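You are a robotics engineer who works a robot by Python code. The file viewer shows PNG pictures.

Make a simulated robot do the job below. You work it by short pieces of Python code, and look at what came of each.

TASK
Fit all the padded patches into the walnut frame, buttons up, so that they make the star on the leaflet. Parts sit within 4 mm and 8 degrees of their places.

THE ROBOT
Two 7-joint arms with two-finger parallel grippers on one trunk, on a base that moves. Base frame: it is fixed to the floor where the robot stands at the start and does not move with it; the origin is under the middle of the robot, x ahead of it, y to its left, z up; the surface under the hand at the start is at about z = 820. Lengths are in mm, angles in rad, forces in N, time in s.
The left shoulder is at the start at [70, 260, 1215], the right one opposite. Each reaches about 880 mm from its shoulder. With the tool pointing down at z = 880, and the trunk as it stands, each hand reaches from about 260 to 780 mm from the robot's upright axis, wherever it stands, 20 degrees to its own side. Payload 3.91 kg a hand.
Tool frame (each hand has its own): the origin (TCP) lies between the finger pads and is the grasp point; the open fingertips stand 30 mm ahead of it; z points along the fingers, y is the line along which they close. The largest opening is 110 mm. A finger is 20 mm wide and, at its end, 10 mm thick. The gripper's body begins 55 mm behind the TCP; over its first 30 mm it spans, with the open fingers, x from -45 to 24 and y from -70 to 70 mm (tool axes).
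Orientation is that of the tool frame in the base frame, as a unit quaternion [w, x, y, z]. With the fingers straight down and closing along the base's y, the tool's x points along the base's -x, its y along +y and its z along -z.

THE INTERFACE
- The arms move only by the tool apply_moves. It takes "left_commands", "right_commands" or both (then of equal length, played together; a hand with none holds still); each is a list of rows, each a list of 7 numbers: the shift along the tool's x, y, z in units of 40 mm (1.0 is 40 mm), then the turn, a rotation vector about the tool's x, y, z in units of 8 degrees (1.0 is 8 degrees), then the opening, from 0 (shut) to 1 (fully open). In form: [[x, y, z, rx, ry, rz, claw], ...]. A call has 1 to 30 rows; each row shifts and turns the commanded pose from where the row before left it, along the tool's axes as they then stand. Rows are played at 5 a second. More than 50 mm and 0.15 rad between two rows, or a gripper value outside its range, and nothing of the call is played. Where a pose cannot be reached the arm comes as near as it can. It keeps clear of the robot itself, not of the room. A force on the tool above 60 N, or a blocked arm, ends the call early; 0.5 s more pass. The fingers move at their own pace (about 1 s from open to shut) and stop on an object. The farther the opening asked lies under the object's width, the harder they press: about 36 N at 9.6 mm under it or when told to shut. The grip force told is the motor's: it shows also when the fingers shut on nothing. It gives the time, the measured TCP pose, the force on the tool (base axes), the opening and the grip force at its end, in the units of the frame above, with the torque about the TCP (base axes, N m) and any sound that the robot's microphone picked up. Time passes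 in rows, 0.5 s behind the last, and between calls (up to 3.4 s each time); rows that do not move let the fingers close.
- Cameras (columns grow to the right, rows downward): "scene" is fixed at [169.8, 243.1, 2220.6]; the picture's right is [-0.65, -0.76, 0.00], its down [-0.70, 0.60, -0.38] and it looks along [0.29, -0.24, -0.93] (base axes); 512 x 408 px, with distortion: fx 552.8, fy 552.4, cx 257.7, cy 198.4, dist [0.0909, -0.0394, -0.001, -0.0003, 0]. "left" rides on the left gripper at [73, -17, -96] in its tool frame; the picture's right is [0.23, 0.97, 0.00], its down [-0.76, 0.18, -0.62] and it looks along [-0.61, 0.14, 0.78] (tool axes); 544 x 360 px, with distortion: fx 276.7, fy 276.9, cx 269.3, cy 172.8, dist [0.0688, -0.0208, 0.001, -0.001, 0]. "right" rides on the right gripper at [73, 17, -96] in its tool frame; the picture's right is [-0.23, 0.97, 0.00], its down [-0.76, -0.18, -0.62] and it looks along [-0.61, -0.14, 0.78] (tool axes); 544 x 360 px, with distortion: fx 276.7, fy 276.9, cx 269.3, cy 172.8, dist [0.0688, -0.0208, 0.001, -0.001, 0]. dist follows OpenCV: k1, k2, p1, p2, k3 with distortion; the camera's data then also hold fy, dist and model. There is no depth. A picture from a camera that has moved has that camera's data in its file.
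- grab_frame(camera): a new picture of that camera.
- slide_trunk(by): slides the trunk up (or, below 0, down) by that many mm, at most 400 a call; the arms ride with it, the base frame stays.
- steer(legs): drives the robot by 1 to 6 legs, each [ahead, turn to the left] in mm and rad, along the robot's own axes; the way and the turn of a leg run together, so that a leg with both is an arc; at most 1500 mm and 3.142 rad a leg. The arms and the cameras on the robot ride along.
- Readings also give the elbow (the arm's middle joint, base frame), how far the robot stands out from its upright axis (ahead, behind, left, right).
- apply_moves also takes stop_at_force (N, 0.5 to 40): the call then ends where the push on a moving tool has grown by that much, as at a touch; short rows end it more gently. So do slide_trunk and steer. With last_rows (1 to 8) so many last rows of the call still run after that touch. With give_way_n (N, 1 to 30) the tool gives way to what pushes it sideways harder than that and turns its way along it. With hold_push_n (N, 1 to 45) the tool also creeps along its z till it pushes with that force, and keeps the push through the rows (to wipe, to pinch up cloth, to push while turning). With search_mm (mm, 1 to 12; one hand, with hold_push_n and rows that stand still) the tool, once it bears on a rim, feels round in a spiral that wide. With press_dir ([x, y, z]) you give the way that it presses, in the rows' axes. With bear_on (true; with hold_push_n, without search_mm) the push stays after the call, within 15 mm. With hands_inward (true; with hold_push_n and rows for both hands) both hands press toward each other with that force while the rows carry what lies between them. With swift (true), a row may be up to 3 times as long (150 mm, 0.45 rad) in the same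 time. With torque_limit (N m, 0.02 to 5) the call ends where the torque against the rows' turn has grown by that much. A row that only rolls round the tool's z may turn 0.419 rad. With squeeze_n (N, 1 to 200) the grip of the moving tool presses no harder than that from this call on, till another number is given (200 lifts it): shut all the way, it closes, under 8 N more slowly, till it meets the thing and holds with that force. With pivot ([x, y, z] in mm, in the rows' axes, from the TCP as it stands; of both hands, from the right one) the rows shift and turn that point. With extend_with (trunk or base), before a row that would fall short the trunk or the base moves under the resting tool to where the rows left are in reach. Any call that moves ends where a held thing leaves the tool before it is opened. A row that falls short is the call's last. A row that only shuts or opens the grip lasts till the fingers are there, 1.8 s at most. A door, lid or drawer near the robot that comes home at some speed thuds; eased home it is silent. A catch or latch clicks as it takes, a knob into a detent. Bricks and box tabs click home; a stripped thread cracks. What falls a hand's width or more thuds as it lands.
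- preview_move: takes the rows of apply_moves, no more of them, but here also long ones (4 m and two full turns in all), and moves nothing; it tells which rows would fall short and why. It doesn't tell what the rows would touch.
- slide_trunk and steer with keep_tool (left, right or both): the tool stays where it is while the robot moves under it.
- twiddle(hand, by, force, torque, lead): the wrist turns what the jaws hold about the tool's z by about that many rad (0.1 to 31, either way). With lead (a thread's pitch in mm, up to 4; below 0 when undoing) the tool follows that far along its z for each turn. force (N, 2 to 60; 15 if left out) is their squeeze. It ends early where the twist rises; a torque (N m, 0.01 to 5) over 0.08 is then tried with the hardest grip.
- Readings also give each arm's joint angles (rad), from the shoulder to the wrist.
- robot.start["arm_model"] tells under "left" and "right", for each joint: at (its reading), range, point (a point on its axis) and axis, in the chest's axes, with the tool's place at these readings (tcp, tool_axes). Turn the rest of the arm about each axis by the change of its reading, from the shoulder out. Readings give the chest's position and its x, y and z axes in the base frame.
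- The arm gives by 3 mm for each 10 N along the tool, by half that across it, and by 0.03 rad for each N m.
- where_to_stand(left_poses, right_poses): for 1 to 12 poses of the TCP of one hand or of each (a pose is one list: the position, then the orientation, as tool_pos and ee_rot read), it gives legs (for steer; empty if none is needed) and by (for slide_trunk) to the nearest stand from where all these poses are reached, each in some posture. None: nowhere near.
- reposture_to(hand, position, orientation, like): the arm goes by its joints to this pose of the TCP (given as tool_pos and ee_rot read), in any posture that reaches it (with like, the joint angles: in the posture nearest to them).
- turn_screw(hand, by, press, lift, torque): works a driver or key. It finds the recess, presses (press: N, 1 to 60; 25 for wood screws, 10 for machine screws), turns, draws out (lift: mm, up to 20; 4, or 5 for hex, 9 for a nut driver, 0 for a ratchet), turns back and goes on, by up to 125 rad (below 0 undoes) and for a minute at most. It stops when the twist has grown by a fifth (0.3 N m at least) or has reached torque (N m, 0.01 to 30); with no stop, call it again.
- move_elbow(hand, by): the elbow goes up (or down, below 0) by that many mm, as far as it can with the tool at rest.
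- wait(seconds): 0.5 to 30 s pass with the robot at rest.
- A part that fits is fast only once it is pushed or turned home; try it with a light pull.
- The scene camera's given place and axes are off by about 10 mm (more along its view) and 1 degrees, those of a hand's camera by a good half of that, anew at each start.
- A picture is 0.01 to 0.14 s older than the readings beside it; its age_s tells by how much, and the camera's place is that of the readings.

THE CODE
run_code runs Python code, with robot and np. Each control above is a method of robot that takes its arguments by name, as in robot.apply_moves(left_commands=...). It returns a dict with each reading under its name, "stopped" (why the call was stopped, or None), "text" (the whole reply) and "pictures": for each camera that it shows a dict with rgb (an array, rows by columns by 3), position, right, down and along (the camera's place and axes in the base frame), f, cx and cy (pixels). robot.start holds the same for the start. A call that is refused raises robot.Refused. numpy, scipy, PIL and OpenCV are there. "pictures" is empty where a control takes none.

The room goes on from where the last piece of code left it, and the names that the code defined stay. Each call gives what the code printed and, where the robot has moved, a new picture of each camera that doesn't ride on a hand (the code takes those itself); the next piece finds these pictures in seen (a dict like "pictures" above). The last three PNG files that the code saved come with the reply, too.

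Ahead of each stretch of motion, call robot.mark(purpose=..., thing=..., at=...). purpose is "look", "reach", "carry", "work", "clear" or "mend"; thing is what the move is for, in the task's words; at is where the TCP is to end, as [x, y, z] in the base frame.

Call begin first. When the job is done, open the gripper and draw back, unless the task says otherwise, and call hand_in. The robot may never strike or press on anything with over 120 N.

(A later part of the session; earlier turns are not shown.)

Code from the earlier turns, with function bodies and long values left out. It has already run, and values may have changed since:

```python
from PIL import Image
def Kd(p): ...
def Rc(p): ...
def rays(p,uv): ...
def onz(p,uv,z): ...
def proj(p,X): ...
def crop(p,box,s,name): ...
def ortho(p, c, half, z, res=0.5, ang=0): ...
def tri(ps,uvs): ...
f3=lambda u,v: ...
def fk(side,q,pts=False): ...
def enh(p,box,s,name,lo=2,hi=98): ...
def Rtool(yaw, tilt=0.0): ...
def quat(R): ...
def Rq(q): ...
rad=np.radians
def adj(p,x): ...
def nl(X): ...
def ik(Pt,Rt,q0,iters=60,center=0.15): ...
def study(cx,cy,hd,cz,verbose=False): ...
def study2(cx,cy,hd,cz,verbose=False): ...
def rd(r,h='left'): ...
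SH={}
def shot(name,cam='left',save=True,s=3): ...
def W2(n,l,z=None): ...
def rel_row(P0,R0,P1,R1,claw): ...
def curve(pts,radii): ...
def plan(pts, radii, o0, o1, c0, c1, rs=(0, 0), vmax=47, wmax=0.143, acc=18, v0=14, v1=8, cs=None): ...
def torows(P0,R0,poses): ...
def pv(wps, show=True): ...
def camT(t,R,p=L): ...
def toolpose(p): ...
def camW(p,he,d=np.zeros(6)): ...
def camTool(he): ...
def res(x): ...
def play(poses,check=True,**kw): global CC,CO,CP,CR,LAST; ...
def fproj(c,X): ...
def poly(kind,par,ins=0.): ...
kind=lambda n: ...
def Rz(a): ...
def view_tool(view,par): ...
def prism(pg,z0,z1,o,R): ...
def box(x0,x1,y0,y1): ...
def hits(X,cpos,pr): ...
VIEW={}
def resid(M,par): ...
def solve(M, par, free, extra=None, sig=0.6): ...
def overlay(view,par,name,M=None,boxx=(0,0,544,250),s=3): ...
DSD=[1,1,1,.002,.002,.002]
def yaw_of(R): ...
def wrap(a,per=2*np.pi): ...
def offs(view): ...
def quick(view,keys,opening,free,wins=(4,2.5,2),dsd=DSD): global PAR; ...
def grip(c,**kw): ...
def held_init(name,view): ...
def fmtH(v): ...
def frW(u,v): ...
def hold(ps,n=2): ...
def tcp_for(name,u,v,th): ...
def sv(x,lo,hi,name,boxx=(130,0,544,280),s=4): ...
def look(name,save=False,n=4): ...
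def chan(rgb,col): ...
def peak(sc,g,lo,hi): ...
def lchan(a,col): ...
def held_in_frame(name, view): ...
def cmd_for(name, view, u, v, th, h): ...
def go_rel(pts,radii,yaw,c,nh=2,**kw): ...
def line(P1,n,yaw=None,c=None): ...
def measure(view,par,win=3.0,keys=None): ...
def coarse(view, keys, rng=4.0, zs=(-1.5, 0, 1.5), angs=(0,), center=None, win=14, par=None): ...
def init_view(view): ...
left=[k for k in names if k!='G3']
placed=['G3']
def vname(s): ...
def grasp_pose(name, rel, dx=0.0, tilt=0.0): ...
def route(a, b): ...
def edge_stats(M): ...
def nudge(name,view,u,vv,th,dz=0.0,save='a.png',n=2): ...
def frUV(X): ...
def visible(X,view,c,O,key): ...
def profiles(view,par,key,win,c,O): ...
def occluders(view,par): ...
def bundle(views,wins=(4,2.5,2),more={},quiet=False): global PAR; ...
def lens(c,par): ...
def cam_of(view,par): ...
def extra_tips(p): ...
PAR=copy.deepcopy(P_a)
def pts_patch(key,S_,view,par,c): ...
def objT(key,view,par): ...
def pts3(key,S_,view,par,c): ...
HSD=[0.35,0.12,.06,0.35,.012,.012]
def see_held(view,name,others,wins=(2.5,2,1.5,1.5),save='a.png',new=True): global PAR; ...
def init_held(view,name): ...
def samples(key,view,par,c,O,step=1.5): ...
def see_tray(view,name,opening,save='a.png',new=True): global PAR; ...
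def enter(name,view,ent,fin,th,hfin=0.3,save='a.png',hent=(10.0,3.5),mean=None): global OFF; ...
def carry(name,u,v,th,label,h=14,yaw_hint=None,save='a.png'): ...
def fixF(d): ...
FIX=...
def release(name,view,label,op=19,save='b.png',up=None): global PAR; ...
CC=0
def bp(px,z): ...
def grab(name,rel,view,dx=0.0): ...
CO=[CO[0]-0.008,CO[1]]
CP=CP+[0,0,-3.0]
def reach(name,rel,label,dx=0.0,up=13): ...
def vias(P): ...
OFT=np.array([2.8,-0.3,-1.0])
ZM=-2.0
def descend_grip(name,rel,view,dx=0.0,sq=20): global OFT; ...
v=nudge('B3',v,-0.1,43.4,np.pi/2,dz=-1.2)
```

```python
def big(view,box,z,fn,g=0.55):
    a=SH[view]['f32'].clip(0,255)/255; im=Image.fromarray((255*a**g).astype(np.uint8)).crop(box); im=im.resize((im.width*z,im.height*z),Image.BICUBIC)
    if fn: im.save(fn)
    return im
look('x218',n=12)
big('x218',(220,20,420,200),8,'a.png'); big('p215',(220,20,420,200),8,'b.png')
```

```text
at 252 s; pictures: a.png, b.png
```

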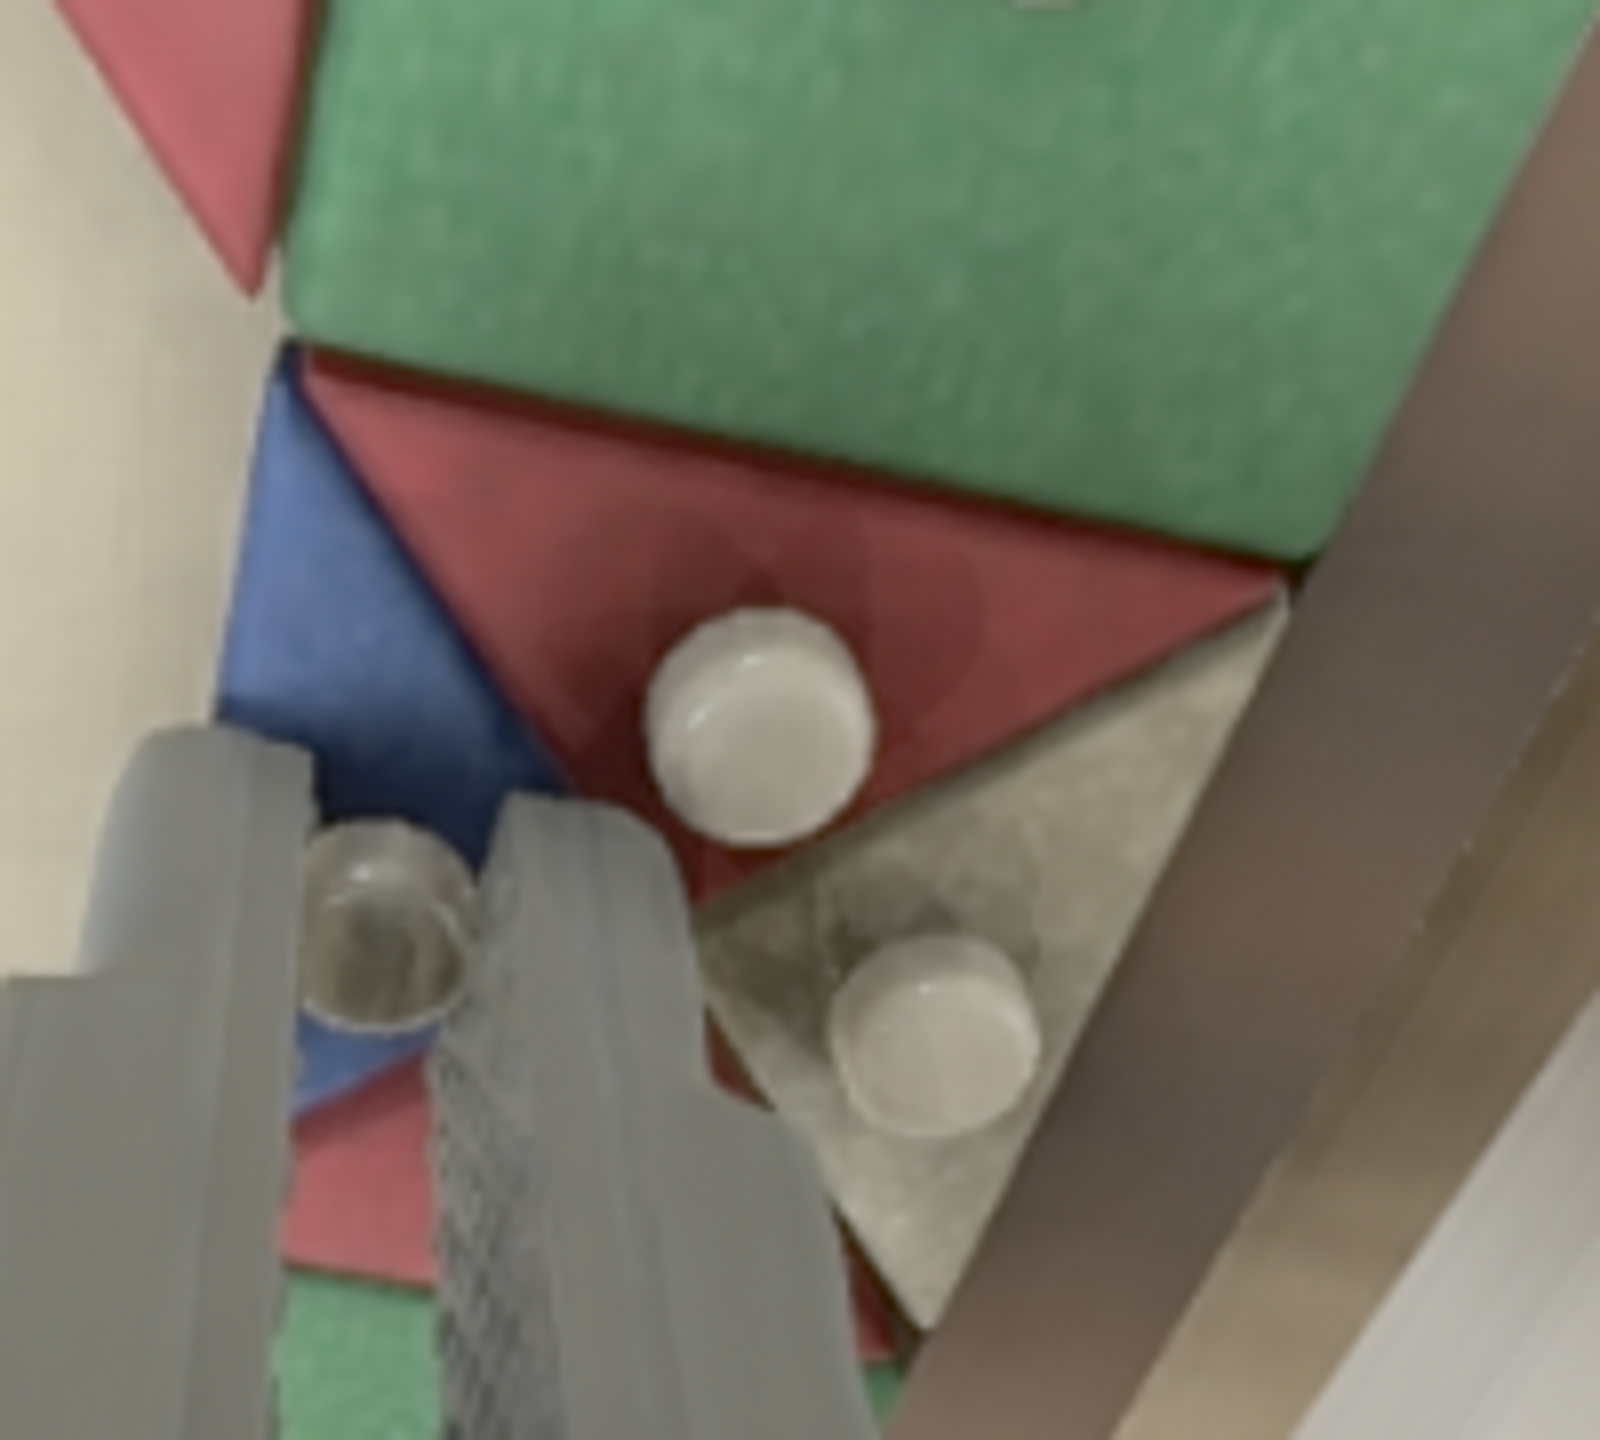

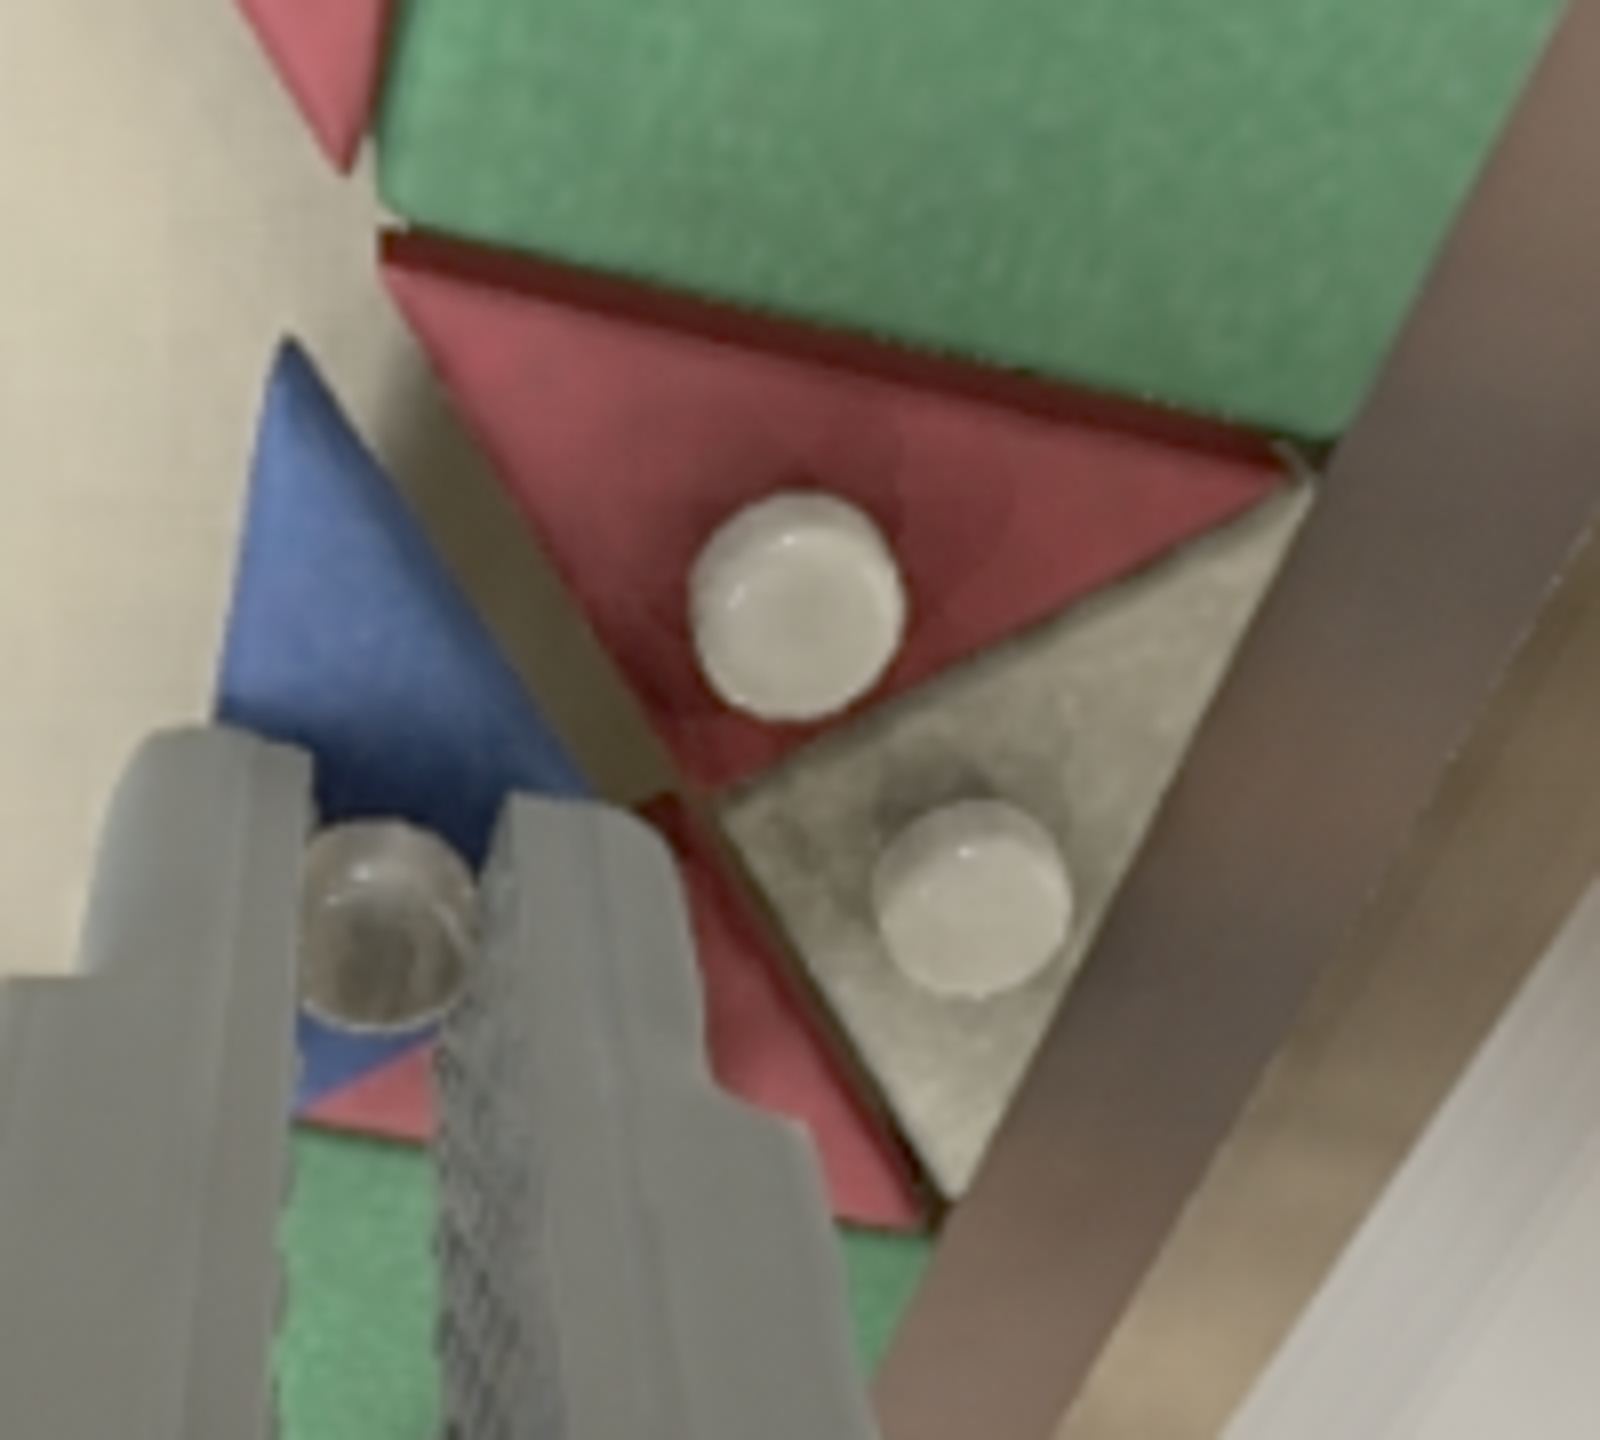

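```python
import copy
print(HSD,DSD)
def fitH(view,name,others):
    P=copy.deepcopy(PAR); keep=VIEW[view]; VIEW[view]=dict(keys=['H:'+name],open=11.5)
    h0=P['H:'+name].copy(); h0[4:]=0; h0[1]=0.12; P['H:'+name]=h0.copy()
    for win in (2.5,2,1.5,1.5):
        M=measure(view,P,win); P,SD,rms=solve(M,P,{'H:'+name:(h0,[3,.15,.05,4,.002,.002])})
    VIEW[view]=keep
    print(view,name,'n',sum(len(m[2]) for m in M),'rms %.2f'%rms,fmtH(P['H:'+name]),'sd',np.round(SD['H:'+name][[0,3]],2) if isinstance(SD,dict) else '')
for vw,nm in [('c162','R3'),('p163','R3'),('c174','R5'),('p175','R5'),('c208','B2'),('p209','B2'),('e210','B2'),('c214','B3'),('p215','B3'),('e216','B3'),('n217','B3')]:
    fitH(vw,nm,[])
ims=[big(k,(220,50,320,170),8,None) for k in ('c208','c214')]
W=Image.new('RGB',(1600,960)); W.paste(ims[0],(0,0)); W.paste(ims[1],(800,0)); W.save('a.png')
ims=[big(k,(220,50,320,170),8,None) for k in ('e210','x218')]
W=Image.new('RGB',(1600,960)); W.paste(ims[0],(0,0)); W.paste(ims[1],(800,0)); W.save('b.png')
```

```text
[0.35, 0.12, 0.06, 0.35, 0.012, 0.012] [1, 1, 1, 0.002, 0.002, 0.002]
c162 R3 n 55 rms 0.09 [ -2.45   0.1   89.94 -33.27   0.     0.01] sd [0.21 0.44]
p163 R3 n 40 rms 0.12 [ -2.43   0.08  90.06 -33.45  -0.     0.01] sd [0.27 0.55]
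c174 R5 n 58 rms 0.12 [  2.78   0.09  90.42 -33.24  -0.01  -0.  ] sd [0.24 0.47]
p175 R5 n 48 rms 0.27 [  2.88   0.12  90.47 -33.51  -0.02  -0.01] sd [0.32 0.59]
c208 B2 n 48 rms 0.15 [ -0.2    0.03  89.89 -32.75  -0.     0.01] sd [0.24 0.5 ]
p209 B2 n 39 rms 0.12 [  0.31   0.1   89.9  -33.7   -0.     0.  ] sd [0.27 0.58]
e210 B2 n 22 rms 0.19 [  0.72   0.08  89.91 -34.13  -0.    -0.01] sd [0.36 0.66]
c214 B3 n 46 rms 0.15 [ -0.51   0.06  90.02 -33.24  -0.     0.01] sd [0.25 0.5 ]
p215 B3 n 41 rms 0.25 [ -0.85   0.23  90.3  -33.16   0.01   0.01] sd [0.25 0.53]
e216 B3 n 24 rms 0.30 [  0.99   0.25  90.37 -35.63   0.01  -0.01] sd [0.48 0.81]
n217 B3 n 29 rms 0.34 [  1.36   0.29  90.49 -36.19   0.01  -0.01] sd [0.34 0.62]
at 252 s; pictures: a.png, b.png
```

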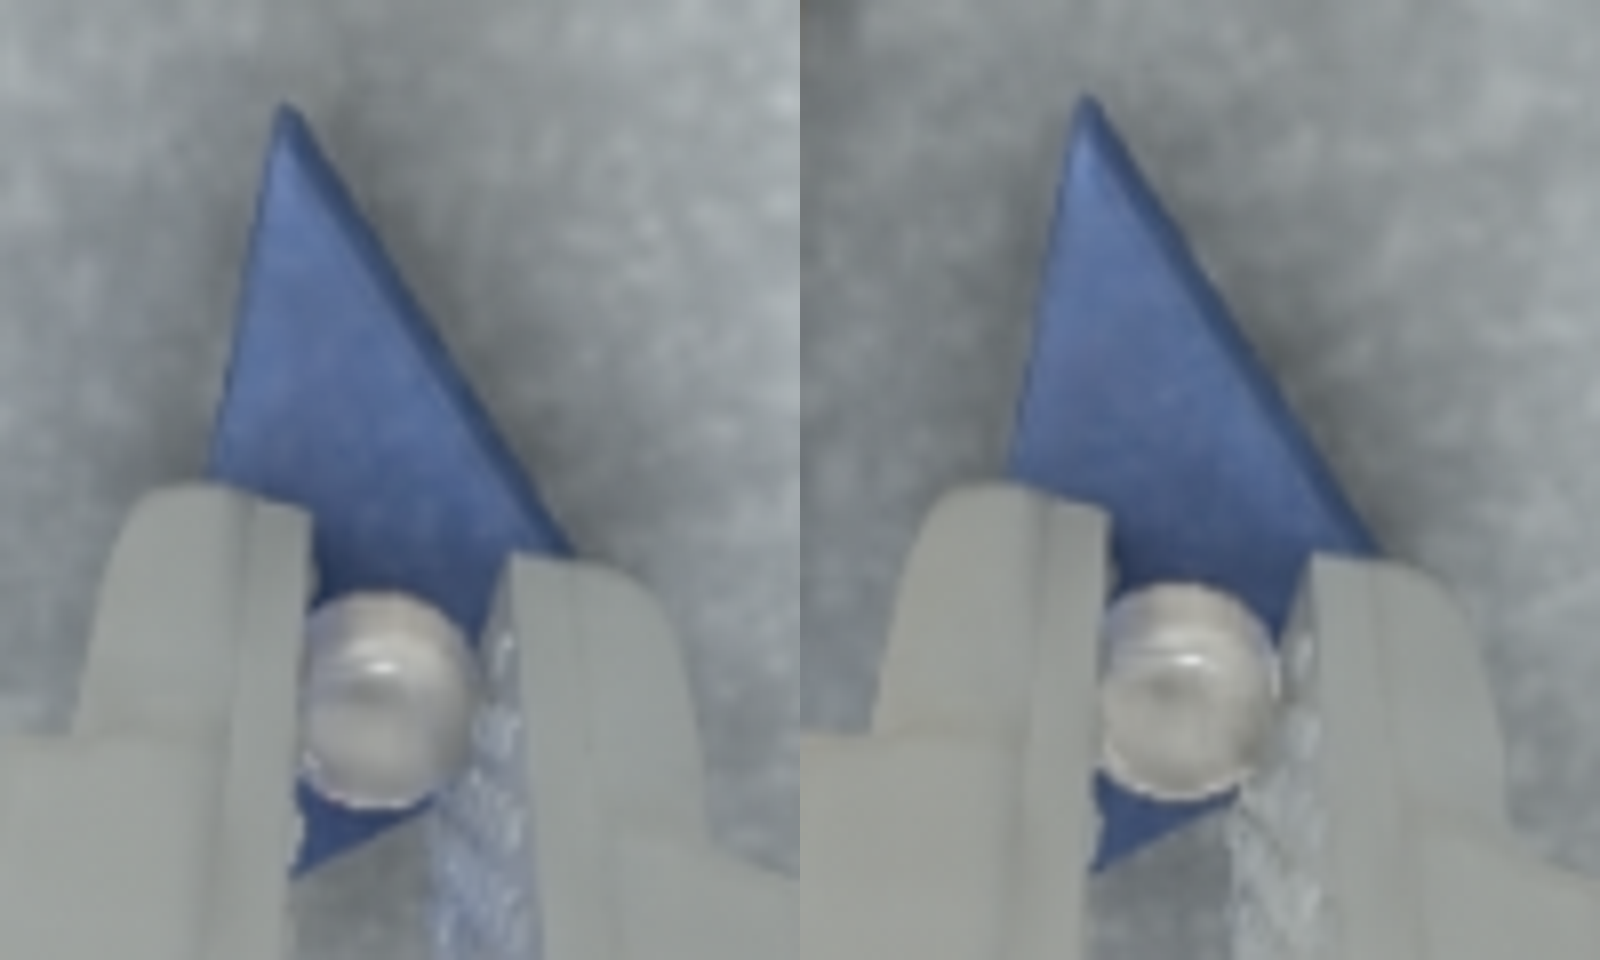

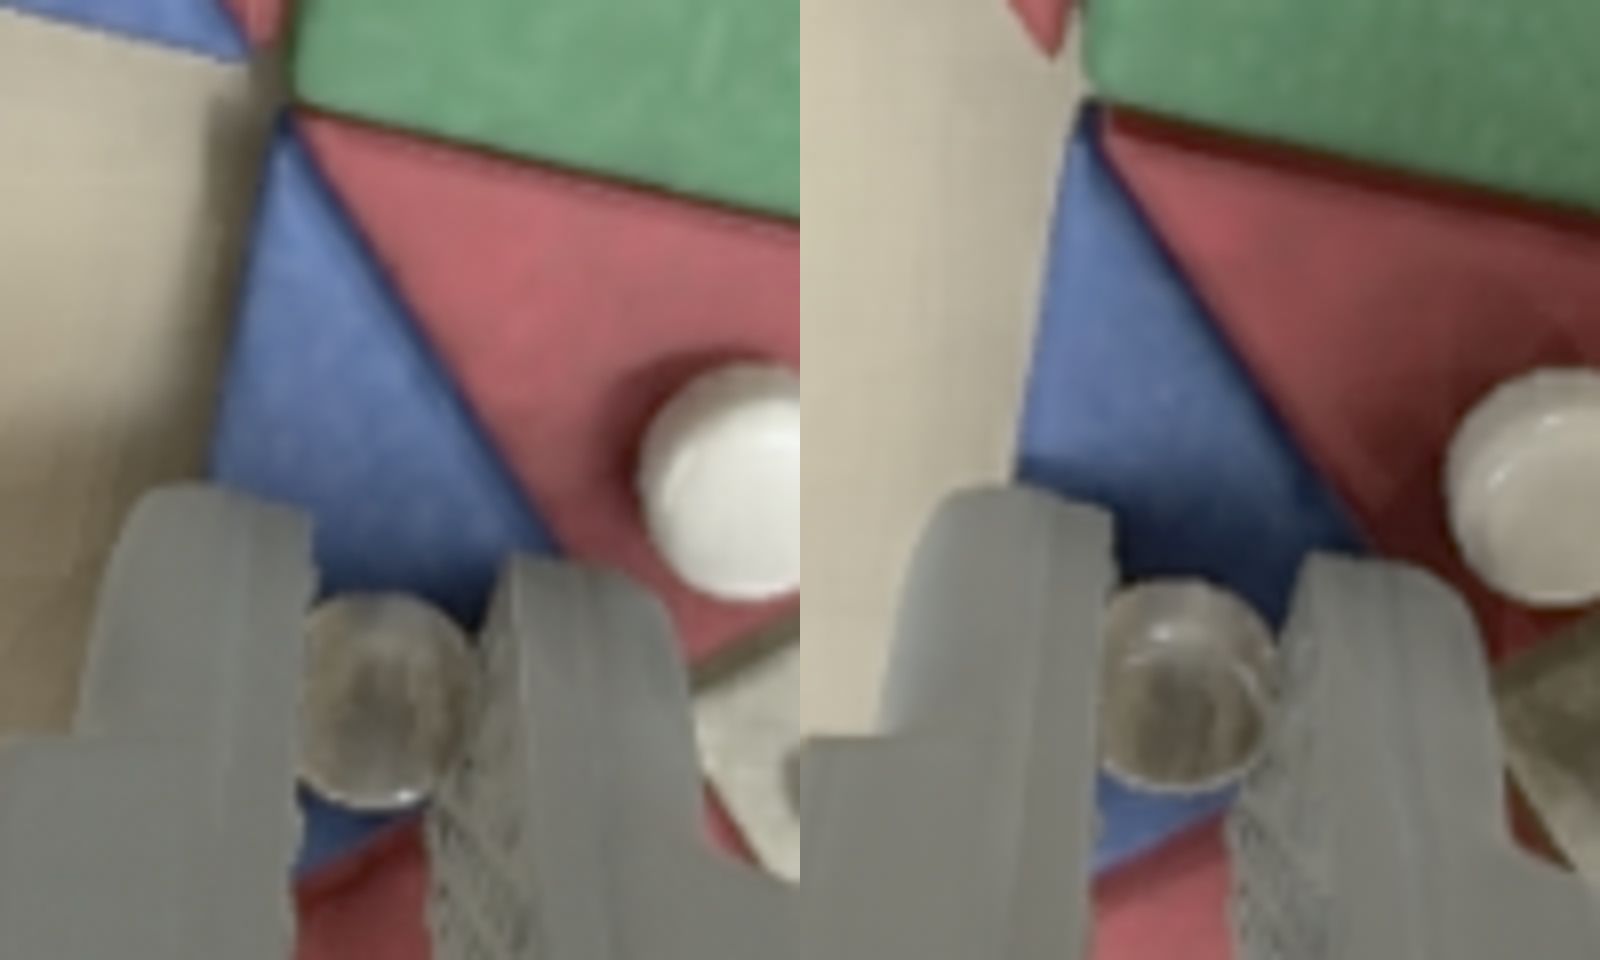

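```python
robot.mark(purpose='mend',thing='blue patch',at=[float(x) for x in CP+[0,0,2]])
r=play(hold(line(CP+[0,0,2.2],1),2)); print(r['left_torque'])
v=vname('n'); see_held(v,'B3',placed); big(v,(220,20,420,200),8,'b.png')
```

```text
t 252.2 rows 3 stop None cmd [665.05 347.67 876.43] err [ 0.15  1.53 -1.33] rot_err(mrad) [ 1.62 -2.32  6.08] F [-0.8, 0.0, 0.6] open 10.2 grip 22.0 q [1.351, 2.169, -1.934, 1.358, -1.056, 0.229, 1.503]
[-0.03, 0.0, 0.01]
n218 rms 0.22 H [ -0.79   0.16  90.18 -33.09   0.23  -0.08] | in frame [-0.59 43.83] th 89.83 h 1.93 | d [ 0.21 -0.53  0.25 -0.72 -0.79 -0.69] offs [-0.78  1.   -1.79]
at 252 s; pictures: scene, a.png, b.png
```

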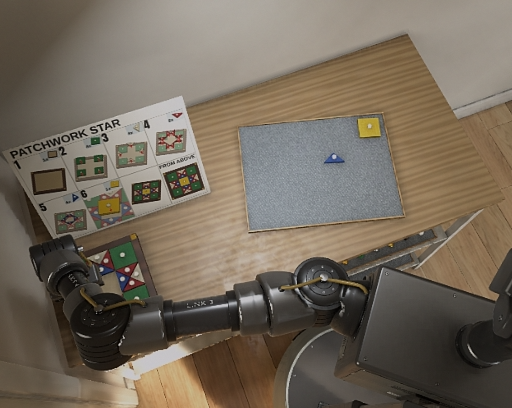

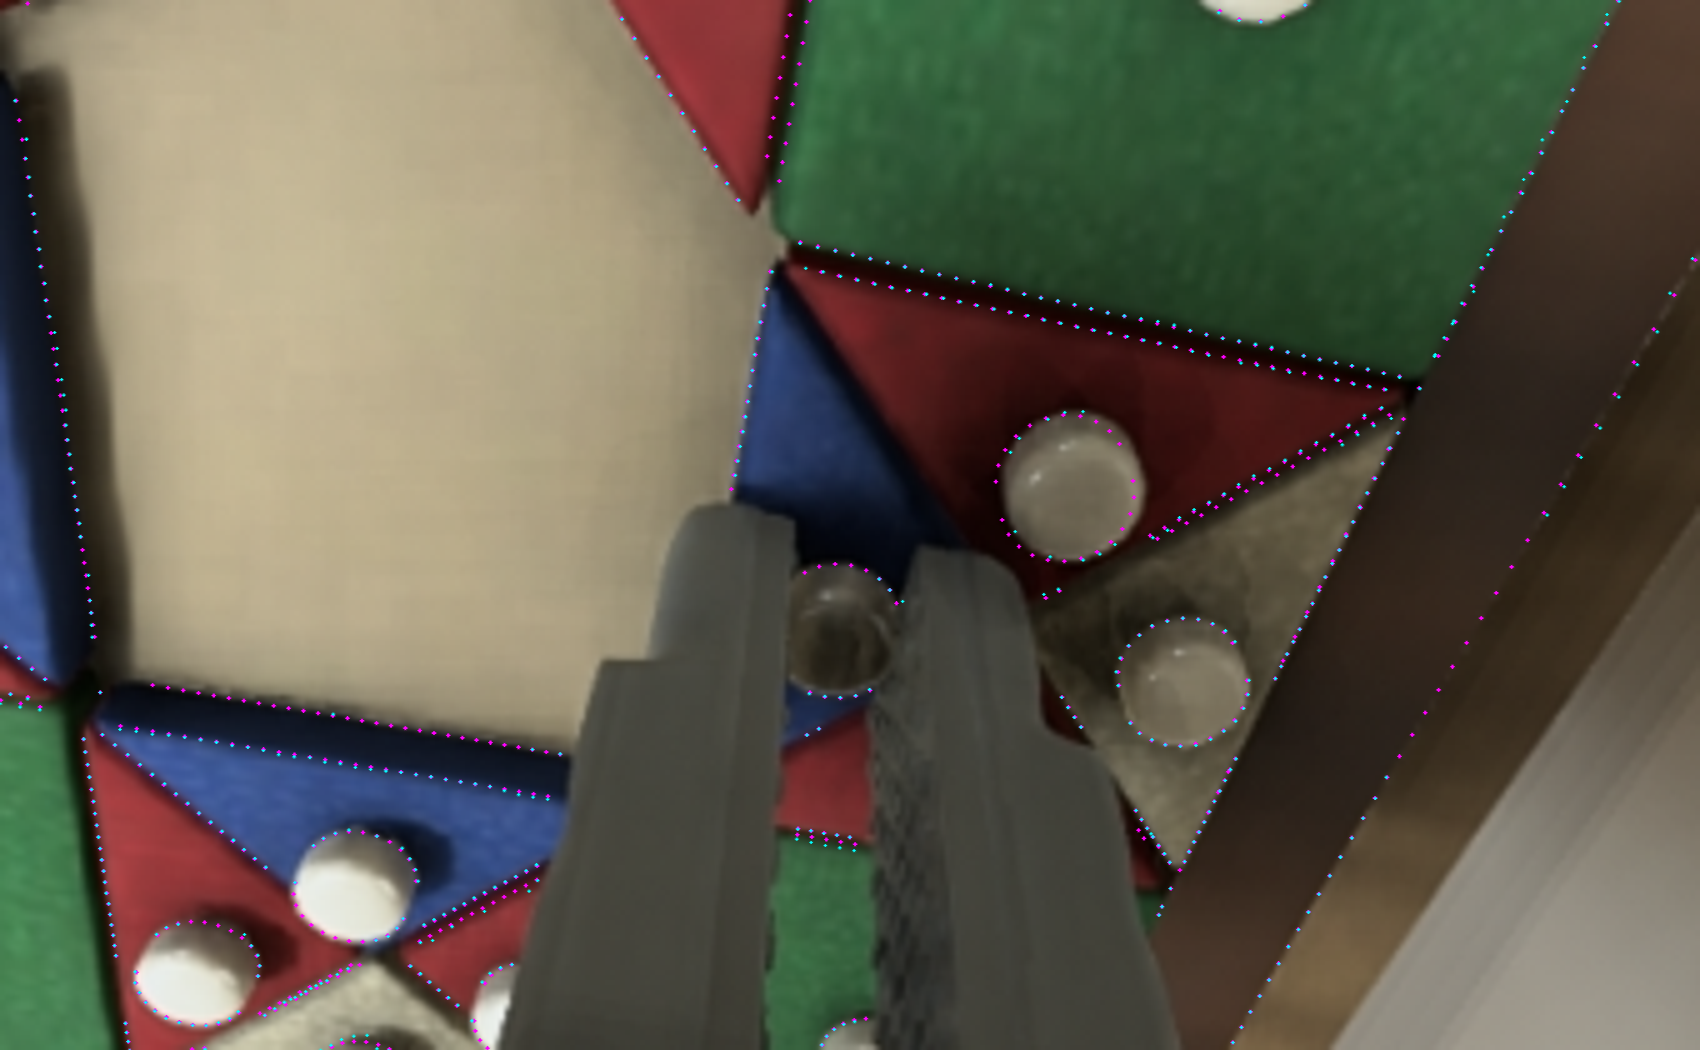

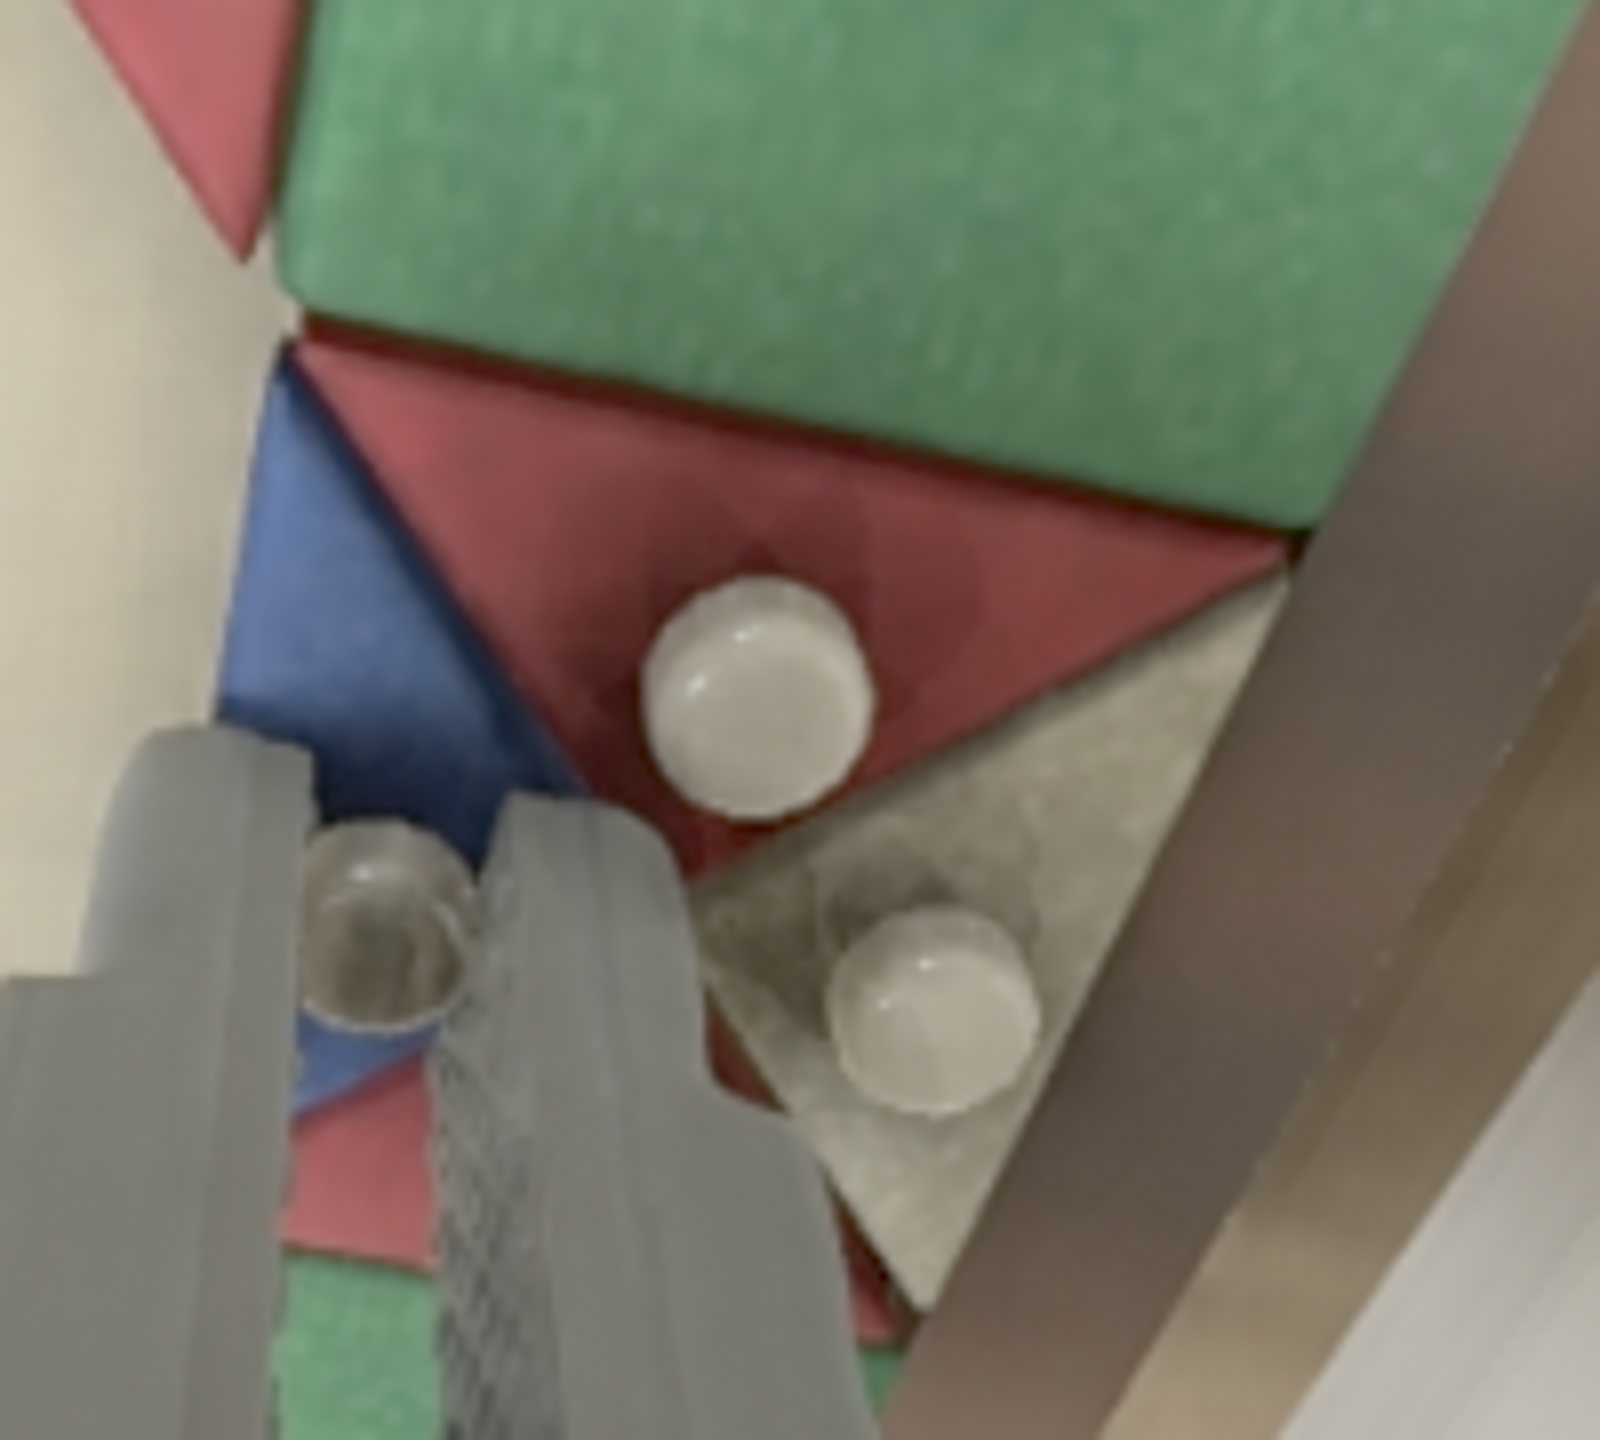

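```python
OFF=offs(v)[0]; FIX['R6']=(-18.0,61.4,0.5); FIX['R5']=(-60.7,18.05,-90.15); fixF(FIX)
v=release('B3',v,'blue patch',op=16.8); big(v,(220,20,420,200),8,'a.png')
```

```text
t 253.0 rows 1 stop None cmd [665.05 347.67 876.43] err [-1.15  0.93 -0.73] rot_err(mrad) [ 1.62 -2.32  6.08] F [-0.2, -0.3, 0.9] open 16.5 grip 0.0 q [1.351, 2.168, -1.934, 1.358, -1.056, 0.229, 1.503]
r219 rms 0.24 top in hand z -34.79 {'G3': [-60.64, -60.25, 0.16], 'G2': [60.51, -60.74, -0.16], 'G1': [-61.05, 60.81, 0.06], 'G0': [60.67, 60.75, 0.18], 'C0': [77.97, -0.11, 180.1], 'C2': [-0.99, 78.23, -90.08], 'R0': [18.61, 60.45, 179.77], 'R6': [-18.15, 61.37, 0.61], 'R2': [61.08, -17.98, 90.14], 'R5': [-60.88, 17.96, -90.13], 'R7': [-17.59, -61.1, -0.2], 'R1': [18.23, -60.03, 179.82], 'B1': [43.85, -0.65, 0.12], 'B2': [0.37, -42.82, -90.22], 'B3': [0.51, 44.28, 90.63]}
at 253 s; pictures: scene, b.png, a.png
```

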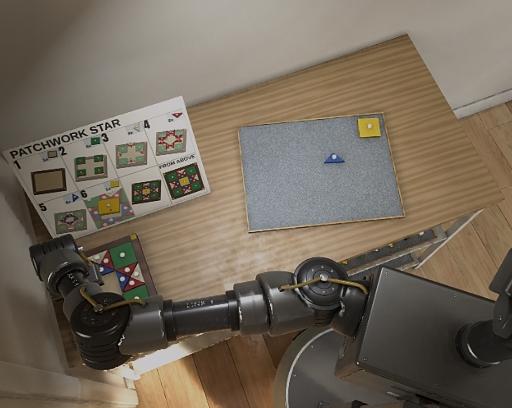

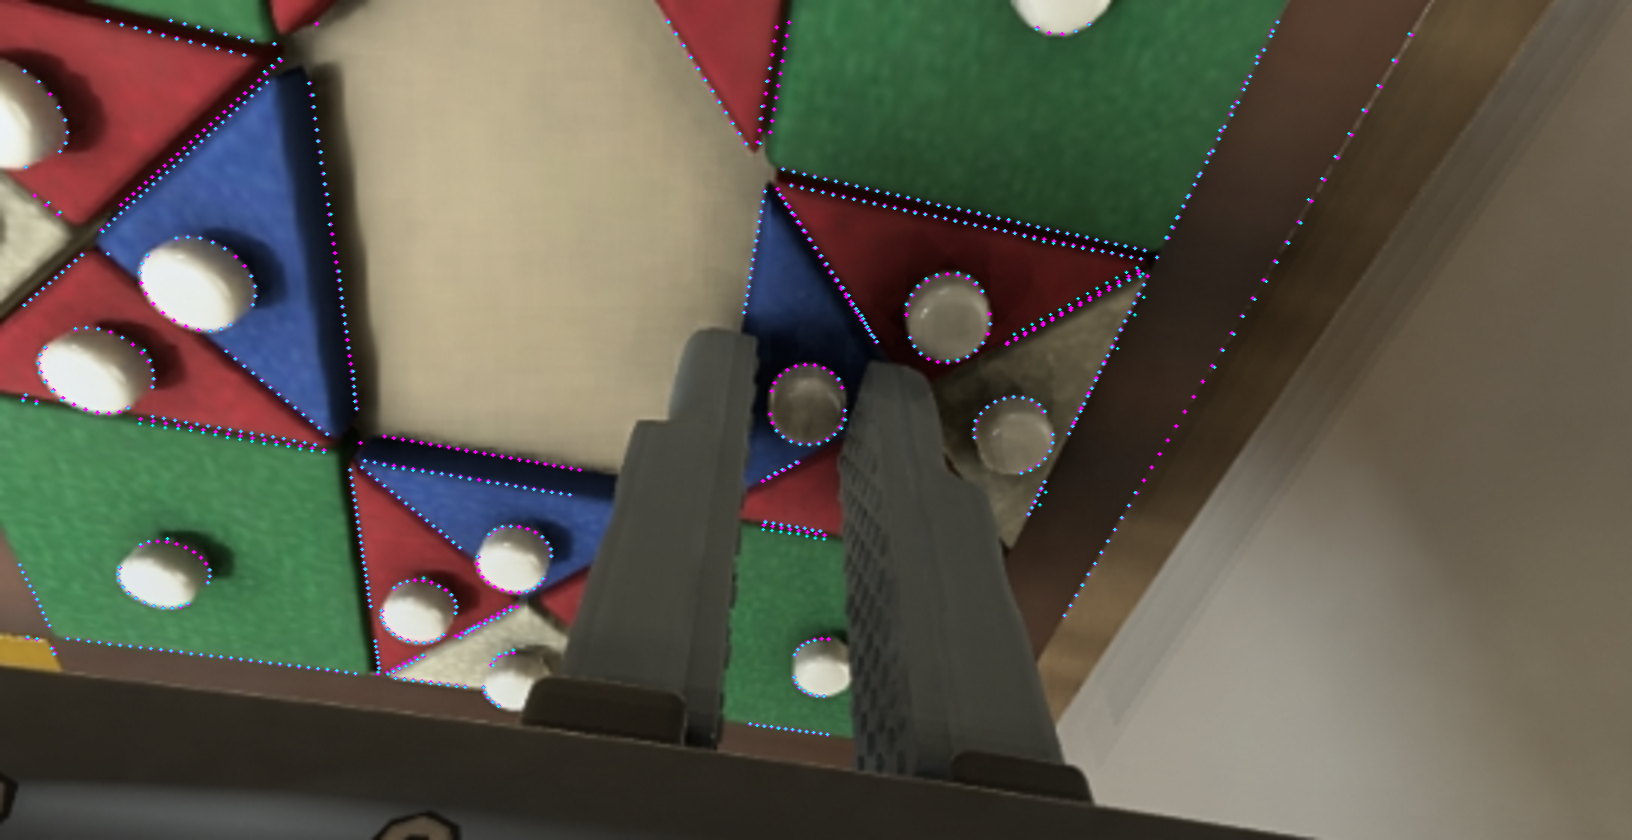

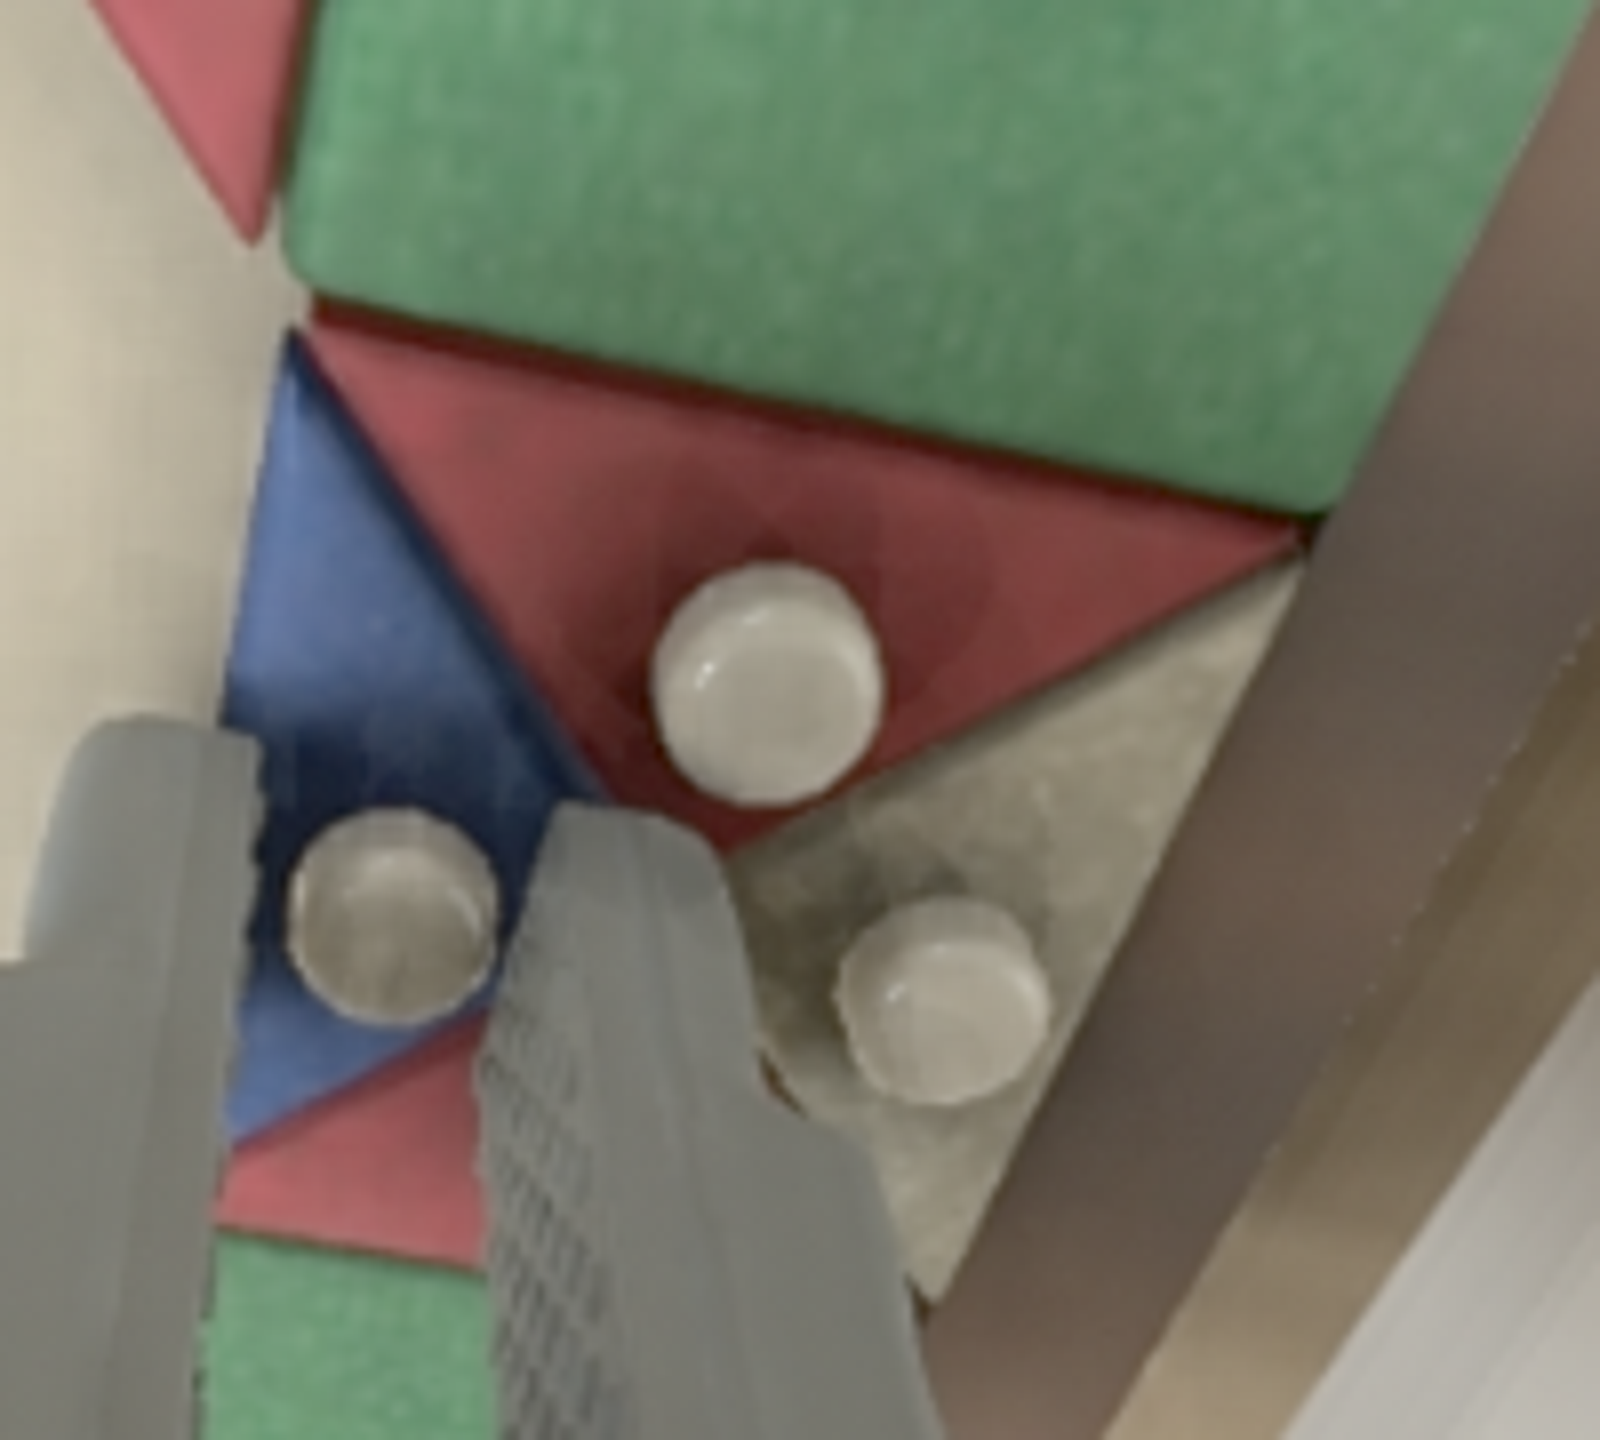

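```python
OFT=np.array([2.2,-0.3,-1.5]); ZC=903
v=reach('B0',rad(-3),'blue patch',dx=2.0)
```

```text
t 257.5 rows 20 stop None cmd [ 521.4  -368.69  882.03] err [ 3.   -1.71  1.47] rot_err(mrad) [4.45 0.46 8.6 ] F [0.1, -0.8, 0.4] open 20.4 grip 0.1 q [1.628, 0.672, -1.918, 1.669, -1.258, 0.017, 2.901]
h220 rms 0.26 n 116 top in hand [  0.6    0.39 -48.25] rel -2.6 offs [ 3.29 -1.33  0.35] moved [0.21 0.35 0.14] loose set()
at 257 s; pictures: scene, a.png
```

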